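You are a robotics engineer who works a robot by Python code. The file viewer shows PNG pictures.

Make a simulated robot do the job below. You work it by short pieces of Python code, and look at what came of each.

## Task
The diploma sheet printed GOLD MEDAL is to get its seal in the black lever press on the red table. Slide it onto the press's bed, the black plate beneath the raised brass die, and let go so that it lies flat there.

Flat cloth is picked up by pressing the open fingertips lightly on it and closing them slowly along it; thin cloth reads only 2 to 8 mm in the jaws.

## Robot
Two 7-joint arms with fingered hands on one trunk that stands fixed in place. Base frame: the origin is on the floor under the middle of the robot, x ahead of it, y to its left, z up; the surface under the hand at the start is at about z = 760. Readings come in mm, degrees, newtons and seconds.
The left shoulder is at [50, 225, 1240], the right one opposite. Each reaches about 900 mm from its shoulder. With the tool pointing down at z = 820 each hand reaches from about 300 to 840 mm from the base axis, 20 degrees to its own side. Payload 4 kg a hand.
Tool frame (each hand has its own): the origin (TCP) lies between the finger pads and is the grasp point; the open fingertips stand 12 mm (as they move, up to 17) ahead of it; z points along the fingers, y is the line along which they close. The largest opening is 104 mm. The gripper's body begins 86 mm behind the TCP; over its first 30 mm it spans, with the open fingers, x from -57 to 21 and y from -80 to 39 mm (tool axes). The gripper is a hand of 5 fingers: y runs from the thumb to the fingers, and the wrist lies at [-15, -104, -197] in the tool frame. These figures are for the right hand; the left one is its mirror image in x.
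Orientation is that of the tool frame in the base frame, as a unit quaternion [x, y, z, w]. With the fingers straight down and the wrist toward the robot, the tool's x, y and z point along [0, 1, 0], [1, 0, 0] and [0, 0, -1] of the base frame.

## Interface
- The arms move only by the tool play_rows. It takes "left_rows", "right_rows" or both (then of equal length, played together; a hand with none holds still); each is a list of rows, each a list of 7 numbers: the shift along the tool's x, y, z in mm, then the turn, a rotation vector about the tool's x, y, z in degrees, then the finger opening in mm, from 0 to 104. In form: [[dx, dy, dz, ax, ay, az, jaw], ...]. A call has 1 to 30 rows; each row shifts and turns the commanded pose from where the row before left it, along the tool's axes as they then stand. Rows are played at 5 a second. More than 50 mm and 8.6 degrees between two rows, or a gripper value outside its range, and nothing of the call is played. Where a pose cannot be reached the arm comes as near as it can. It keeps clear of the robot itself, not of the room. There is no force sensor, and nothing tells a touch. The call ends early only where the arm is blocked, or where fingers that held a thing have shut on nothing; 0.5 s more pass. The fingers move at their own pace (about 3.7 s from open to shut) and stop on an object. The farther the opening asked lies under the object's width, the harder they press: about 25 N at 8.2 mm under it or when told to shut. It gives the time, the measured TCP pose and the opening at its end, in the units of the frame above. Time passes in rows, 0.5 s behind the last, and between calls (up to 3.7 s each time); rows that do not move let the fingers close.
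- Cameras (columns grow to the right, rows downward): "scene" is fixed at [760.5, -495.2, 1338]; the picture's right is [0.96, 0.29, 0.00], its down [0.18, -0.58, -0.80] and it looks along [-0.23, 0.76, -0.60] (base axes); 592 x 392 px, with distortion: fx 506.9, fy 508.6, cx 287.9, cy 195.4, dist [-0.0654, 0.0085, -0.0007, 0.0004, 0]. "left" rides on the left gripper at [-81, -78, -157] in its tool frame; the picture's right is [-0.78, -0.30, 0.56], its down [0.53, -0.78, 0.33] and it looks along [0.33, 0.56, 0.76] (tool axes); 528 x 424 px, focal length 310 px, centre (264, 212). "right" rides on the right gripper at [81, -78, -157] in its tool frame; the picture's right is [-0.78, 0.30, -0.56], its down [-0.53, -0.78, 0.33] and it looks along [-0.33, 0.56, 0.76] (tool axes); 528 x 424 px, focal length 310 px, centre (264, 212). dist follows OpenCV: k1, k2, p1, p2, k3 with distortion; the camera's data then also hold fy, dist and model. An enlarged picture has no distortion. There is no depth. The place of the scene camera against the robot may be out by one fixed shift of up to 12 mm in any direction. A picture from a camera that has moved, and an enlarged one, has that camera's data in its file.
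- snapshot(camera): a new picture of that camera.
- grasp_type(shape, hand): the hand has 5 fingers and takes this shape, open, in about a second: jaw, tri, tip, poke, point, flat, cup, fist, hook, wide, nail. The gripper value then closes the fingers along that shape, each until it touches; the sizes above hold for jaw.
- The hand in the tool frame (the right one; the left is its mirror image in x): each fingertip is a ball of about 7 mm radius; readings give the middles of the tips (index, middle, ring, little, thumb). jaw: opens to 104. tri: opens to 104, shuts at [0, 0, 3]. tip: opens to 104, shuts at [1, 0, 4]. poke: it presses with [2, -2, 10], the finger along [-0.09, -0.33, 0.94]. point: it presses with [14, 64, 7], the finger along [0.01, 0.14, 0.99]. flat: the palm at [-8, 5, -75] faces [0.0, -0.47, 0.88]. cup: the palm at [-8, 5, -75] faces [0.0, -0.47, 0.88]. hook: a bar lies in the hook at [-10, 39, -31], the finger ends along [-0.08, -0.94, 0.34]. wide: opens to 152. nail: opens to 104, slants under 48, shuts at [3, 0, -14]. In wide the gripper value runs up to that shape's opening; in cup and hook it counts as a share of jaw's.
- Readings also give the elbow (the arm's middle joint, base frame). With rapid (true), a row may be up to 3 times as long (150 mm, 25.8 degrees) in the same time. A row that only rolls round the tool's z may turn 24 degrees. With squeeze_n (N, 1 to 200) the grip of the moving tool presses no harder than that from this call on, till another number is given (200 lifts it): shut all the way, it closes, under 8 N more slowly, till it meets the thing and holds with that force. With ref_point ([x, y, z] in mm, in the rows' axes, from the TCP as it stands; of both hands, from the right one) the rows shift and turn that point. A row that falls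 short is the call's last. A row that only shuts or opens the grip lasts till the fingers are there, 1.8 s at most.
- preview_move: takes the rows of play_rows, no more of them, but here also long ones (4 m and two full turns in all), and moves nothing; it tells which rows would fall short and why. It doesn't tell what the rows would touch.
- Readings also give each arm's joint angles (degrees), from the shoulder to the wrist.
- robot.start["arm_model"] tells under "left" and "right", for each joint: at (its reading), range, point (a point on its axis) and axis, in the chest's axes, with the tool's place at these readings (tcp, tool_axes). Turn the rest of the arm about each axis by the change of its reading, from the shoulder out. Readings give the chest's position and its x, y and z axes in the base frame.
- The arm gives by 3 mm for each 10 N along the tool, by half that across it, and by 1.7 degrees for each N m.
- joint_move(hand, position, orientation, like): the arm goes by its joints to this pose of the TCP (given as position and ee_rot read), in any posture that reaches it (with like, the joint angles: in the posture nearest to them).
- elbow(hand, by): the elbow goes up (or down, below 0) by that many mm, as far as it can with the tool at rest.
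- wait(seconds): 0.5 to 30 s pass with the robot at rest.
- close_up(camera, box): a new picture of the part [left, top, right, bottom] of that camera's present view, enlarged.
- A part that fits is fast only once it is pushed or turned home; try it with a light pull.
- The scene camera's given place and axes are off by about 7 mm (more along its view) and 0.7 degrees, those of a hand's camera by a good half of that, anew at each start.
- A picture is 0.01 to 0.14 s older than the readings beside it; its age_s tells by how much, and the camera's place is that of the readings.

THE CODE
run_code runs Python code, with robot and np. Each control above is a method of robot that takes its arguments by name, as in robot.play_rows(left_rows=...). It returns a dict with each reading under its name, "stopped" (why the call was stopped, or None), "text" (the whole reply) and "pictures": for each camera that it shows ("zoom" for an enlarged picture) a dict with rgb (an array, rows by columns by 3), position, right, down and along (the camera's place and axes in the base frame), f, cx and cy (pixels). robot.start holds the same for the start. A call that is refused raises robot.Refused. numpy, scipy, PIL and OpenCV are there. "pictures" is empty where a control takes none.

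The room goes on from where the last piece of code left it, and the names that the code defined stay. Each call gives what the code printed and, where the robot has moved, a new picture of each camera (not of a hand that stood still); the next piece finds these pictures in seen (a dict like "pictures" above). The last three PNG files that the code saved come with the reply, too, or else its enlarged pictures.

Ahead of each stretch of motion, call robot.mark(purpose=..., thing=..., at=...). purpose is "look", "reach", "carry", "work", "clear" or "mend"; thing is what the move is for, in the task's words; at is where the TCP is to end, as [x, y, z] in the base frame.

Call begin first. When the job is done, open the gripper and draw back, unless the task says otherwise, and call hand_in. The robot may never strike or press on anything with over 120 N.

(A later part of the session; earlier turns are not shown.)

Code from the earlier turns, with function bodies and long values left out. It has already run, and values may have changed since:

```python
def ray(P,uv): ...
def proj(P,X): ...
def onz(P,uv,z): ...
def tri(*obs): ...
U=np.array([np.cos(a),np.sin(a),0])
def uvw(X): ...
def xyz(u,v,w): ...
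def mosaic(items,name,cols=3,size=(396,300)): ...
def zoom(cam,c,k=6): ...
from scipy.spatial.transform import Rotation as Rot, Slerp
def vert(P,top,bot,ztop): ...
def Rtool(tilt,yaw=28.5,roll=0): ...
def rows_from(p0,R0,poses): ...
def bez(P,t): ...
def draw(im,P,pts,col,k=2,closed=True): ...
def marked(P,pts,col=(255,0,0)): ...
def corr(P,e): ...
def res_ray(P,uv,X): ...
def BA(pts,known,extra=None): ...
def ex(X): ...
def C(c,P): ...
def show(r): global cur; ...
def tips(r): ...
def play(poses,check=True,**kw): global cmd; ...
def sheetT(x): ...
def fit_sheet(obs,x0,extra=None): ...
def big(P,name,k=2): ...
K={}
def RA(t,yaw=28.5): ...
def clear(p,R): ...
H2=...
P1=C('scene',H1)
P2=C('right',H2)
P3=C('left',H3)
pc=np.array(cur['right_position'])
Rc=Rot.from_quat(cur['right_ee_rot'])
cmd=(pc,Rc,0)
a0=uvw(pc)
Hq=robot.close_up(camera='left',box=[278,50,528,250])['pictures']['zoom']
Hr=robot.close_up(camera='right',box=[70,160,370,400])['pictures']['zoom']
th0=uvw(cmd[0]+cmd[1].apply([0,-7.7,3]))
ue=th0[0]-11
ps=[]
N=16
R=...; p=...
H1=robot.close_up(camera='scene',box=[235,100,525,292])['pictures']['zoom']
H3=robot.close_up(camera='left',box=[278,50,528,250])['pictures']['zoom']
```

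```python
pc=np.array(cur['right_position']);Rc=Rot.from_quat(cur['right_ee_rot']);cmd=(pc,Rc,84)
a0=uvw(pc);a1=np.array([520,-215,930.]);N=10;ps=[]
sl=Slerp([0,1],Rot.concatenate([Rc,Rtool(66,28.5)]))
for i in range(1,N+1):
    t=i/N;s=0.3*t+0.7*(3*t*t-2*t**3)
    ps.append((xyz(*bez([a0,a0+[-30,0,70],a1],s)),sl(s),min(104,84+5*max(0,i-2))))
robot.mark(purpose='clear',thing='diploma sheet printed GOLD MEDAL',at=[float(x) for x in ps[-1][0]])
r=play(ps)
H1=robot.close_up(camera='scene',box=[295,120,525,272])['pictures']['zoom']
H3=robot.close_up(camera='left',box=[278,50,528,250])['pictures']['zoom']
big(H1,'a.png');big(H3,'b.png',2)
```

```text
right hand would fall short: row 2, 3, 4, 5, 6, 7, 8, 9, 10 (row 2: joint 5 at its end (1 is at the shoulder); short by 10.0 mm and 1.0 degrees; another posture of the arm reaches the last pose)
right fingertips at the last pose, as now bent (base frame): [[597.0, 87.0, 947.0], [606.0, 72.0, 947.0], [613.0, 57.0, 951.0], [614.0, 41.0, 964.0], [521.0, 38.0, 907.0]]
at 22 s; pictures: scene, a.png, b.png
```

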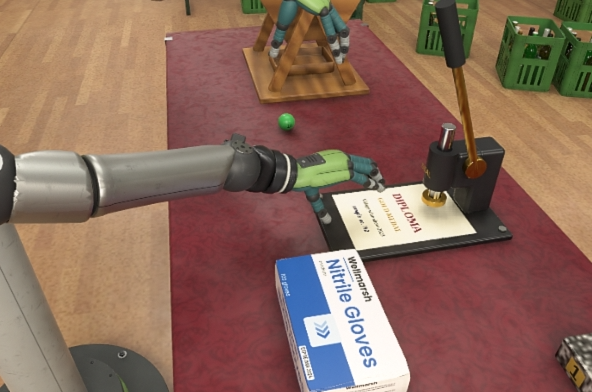

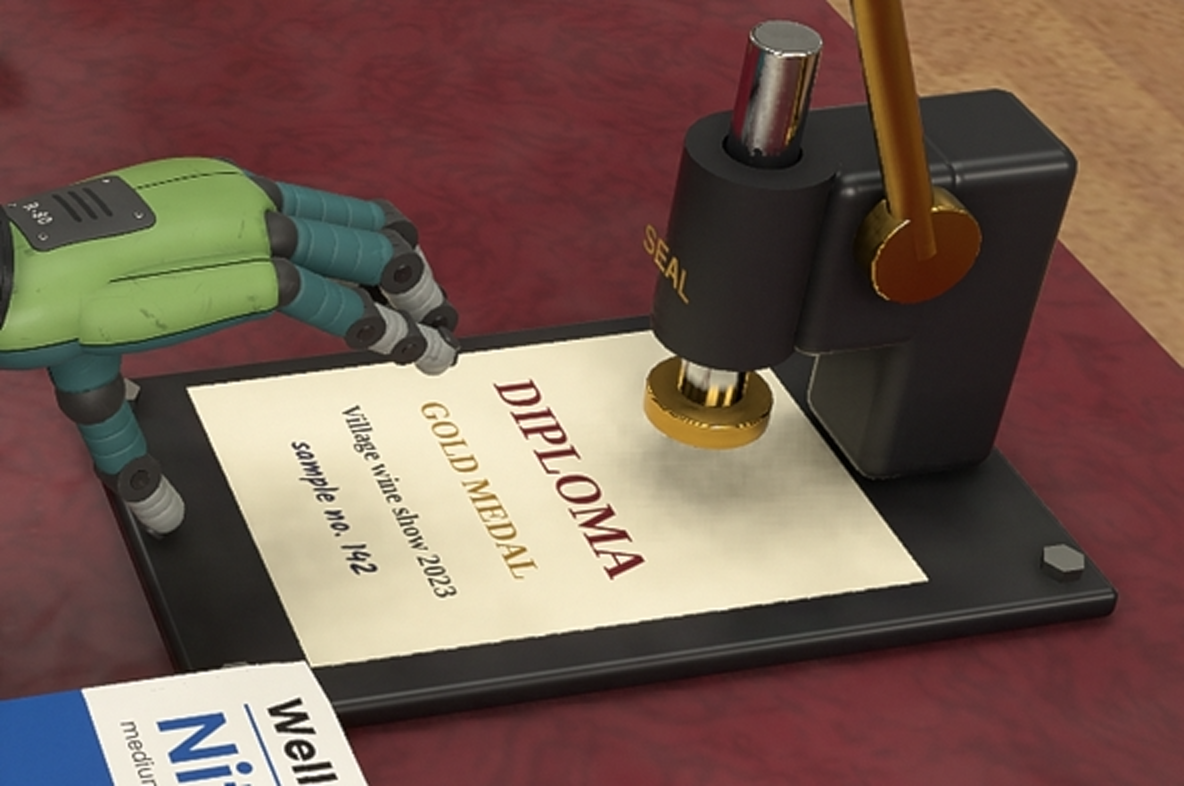

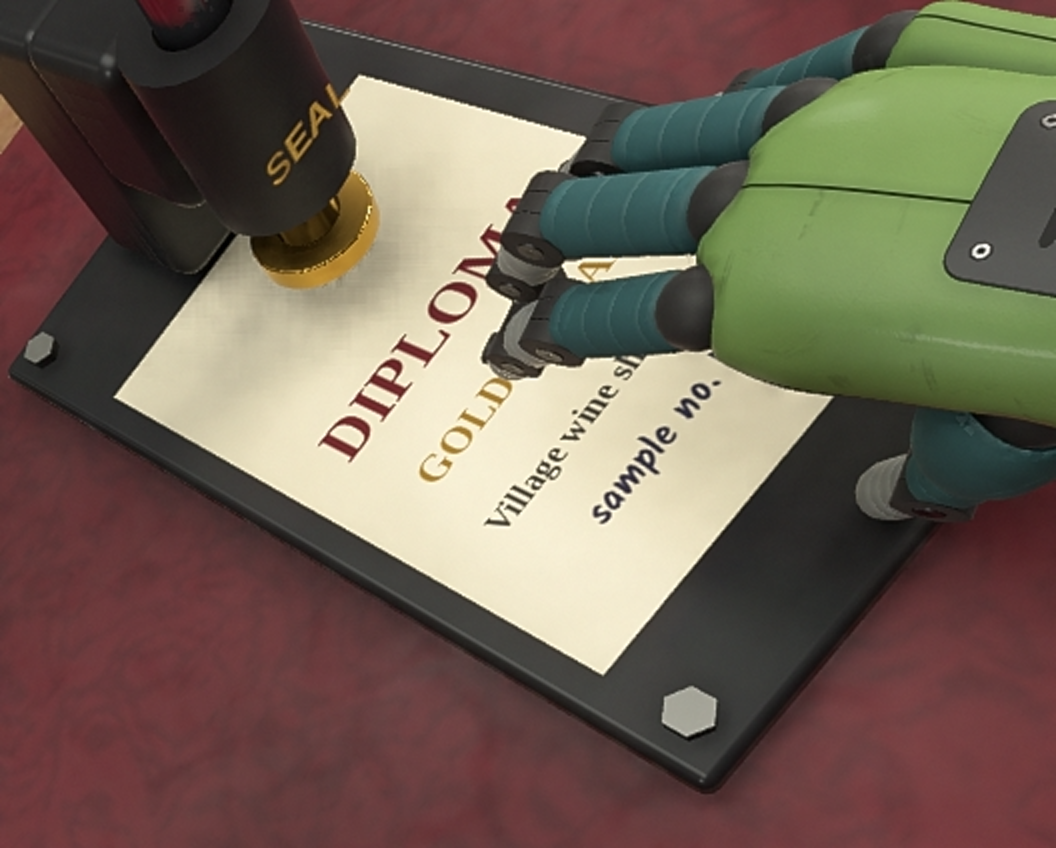

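```python
def retreat(a1,tilt,yaw,N=12):
    sl=Slerp([0,1],Rot.concatenate([Rc,RA(tilt,yaw)]));ps=[]
    for i in range(1,N+1):
        t=i/N;s=0.3*t+0.7*(3*t*t-2*t**3)
        ps.append((xyz(*bez([a0,a0+[-45,0,65],a1],s)),sl(1.3*s-.3*s*s),min(104,84+5*max(0,i-5))))
    return ps
opts={}
for key in [((540,-150,905),30,31.5),((540,-150,905),25,31.5),((550,-145,905),35,31.5),((540,-160,905),30,25)]:
    ps=retreat(*key);opts[key]=ps
    print(key,robot.preview_move(right_rows=rows_from(cmd[0],cmd[1],ps))['text'].split('\n')[0],np.array([clear(p,R) for p,R,j in ps]).min(0))
    print(np.array([(p+R.apply([0,-(j/2+7.7),2.6]))[2] for p,R,j in ps]))
```

```text
((540, -150, 905), 30, 31.5) every row is in reach [115.1 104.6 116.1]
[786.3 792.6 800.7 809.7 819.1 826.4 833.  838.4 842.5 847.3 850.7 852.7]
((540, -150, 905), 25, 31.5) every row is in reach [ 97.8 104.1 102.6]
[786.1 792.2 799.9 808.6 817.8 824.8 831.1 836.4 840.3 845.1 848.5 850.5]
((550, -145, 905), 35, 31.5) every row is in reach [121.6 105.1 116.8]
[786.5 793.1 801.4 810.8 820.4 828.1 835.  840.7 845.  849.8 853.3 855.3]
((540, -160, 905), 30, 25) every row is in reach [115.3 104.6 116. ]
[786.3 792.7 800.7 809.7 819.1 826.5 833.  838.4 842.5 847.3 850.7 852.7]
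at 22 s; pictures: scene
```

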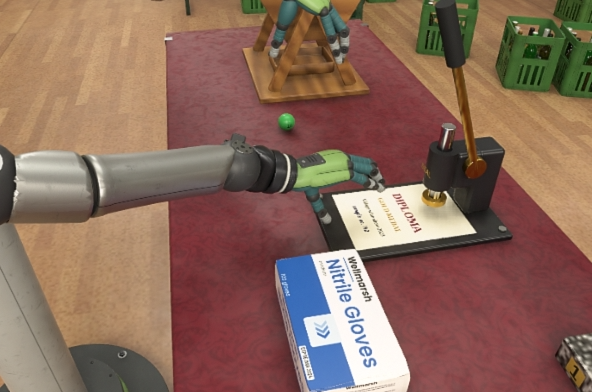

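```python
ps=opts[((540,-150,905),30,31.5)]
robot.mark(purpose='clear',thing='diploma sheet printed GOLD MEDAL',at=[float(x) for x in ps[-1][0]])
r=play(ps)
H1=robot.close_up(camera='scene',box=[295,120,525,272])['pictures']['zoom']
H3=robot.close_up(camera='left',box=[278,50,528,250])['pictures']['zoom']
big(H1,'a.png');big(H3,'b.png',2)
P1=C('scene',H1);P3=C('left',H3)
for k,o in [('nl',[(P1,(188/2,387/2)),(P3,(604/2,674/2))]),('fr',[(P1,(930/2,580/2)),(P3,(358/2,75/2))])]:
    Xk,e=tri(*o);print(k,uvw(Xk),e)
print('fl',uvw(onz(P3,(114/2,398/2),771.5)),'nr',uvw(onz(P1,(309/2,667/2),771.5)))
```

```text
None uvw [ 541.  -148.2  906.6] tilt 29.9 yaw 34.4 roll -8.0 open 104.0
tips [[6.0, 58.2, 2.7], [-11.0, 59.6, 4.7], [-27.3, 60.2, 0.2], [-43.4, 56.5, -19.0], [0.3, -59.4, 2.0]]
tips uvw [array([ 571.1, -132.2,  954.2]), array([ 575.3, -148.7,  956.8]), array([ 573.3, -164.7,  961.8]), array([ 556.6, -181.6,  970.5]), array([ 513.6, -158.1,  854.8])]
q [33.2, 17.5, -75.0, 91.7, 108.2, 35.2, -80.5] elbow [241.4, -313.9, 961.2]
nl [659.4 -74.2 772.5] [0.0, 0.0]
fr [ 870.4 -222.2  771. ] [0.0, 0.0]
fl [869.4 -73.7 771.5] nr [ 658.1 -221.5  771.5]
at 25 s; pictures: scene, right, a.png, b.png
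```

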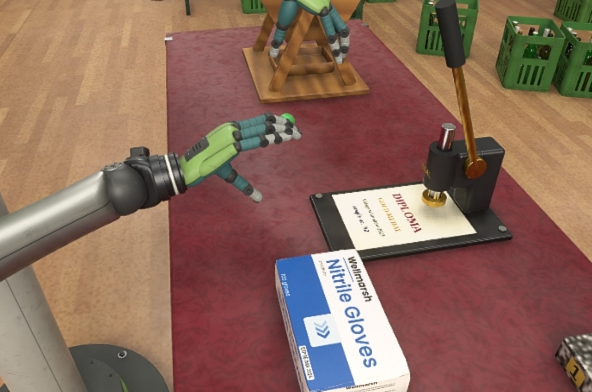

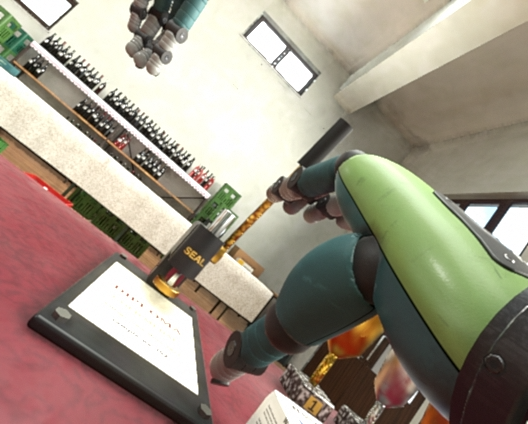

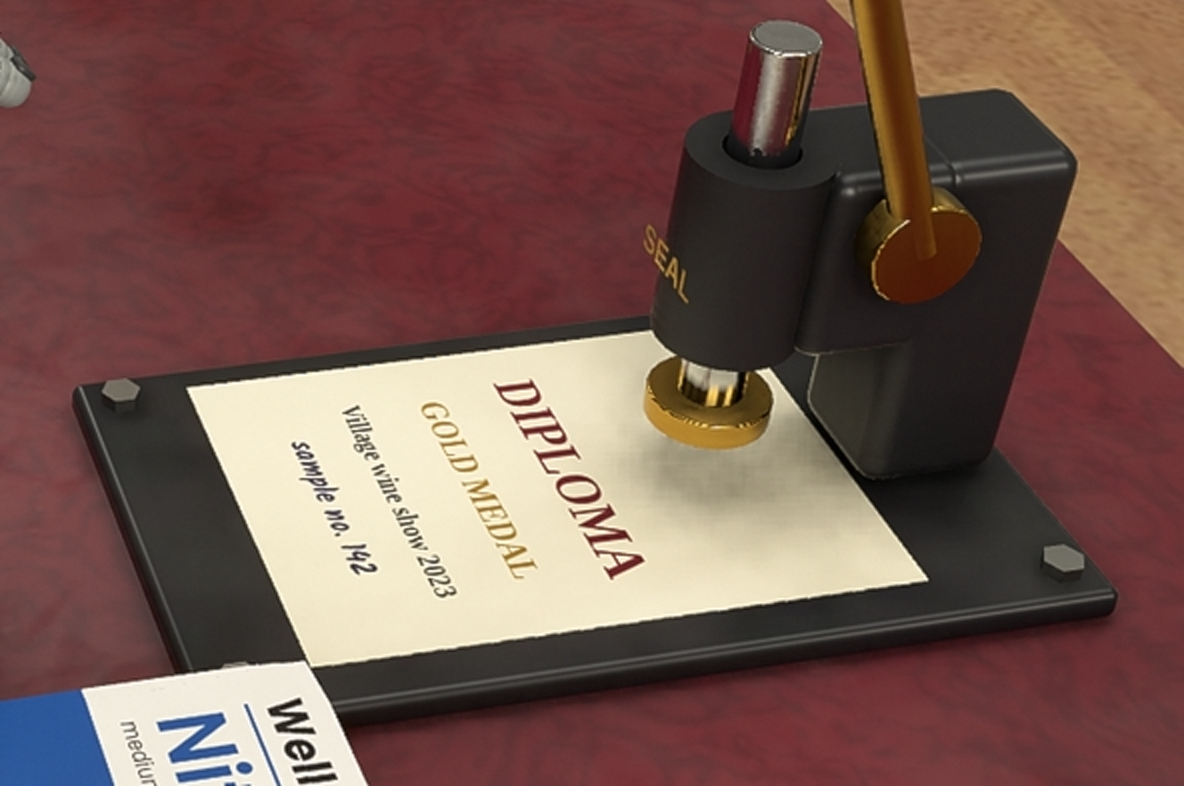

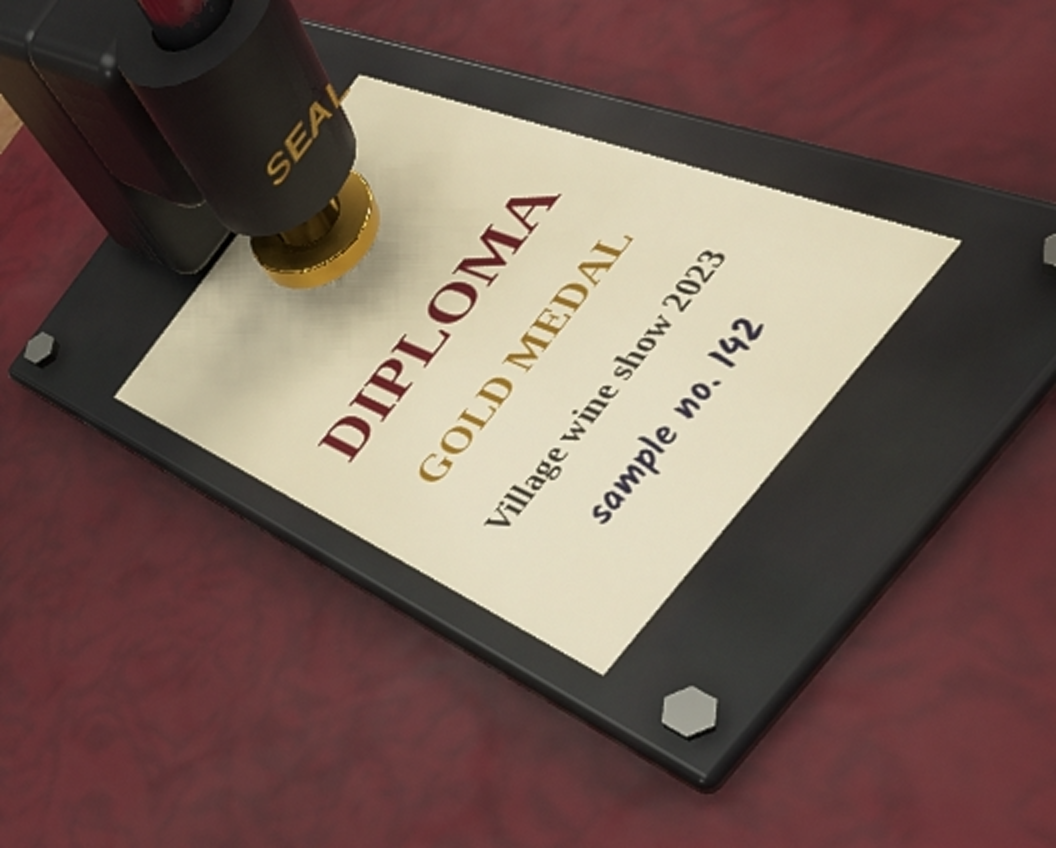

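Request:
hand_in()

```text
Handed in.
```

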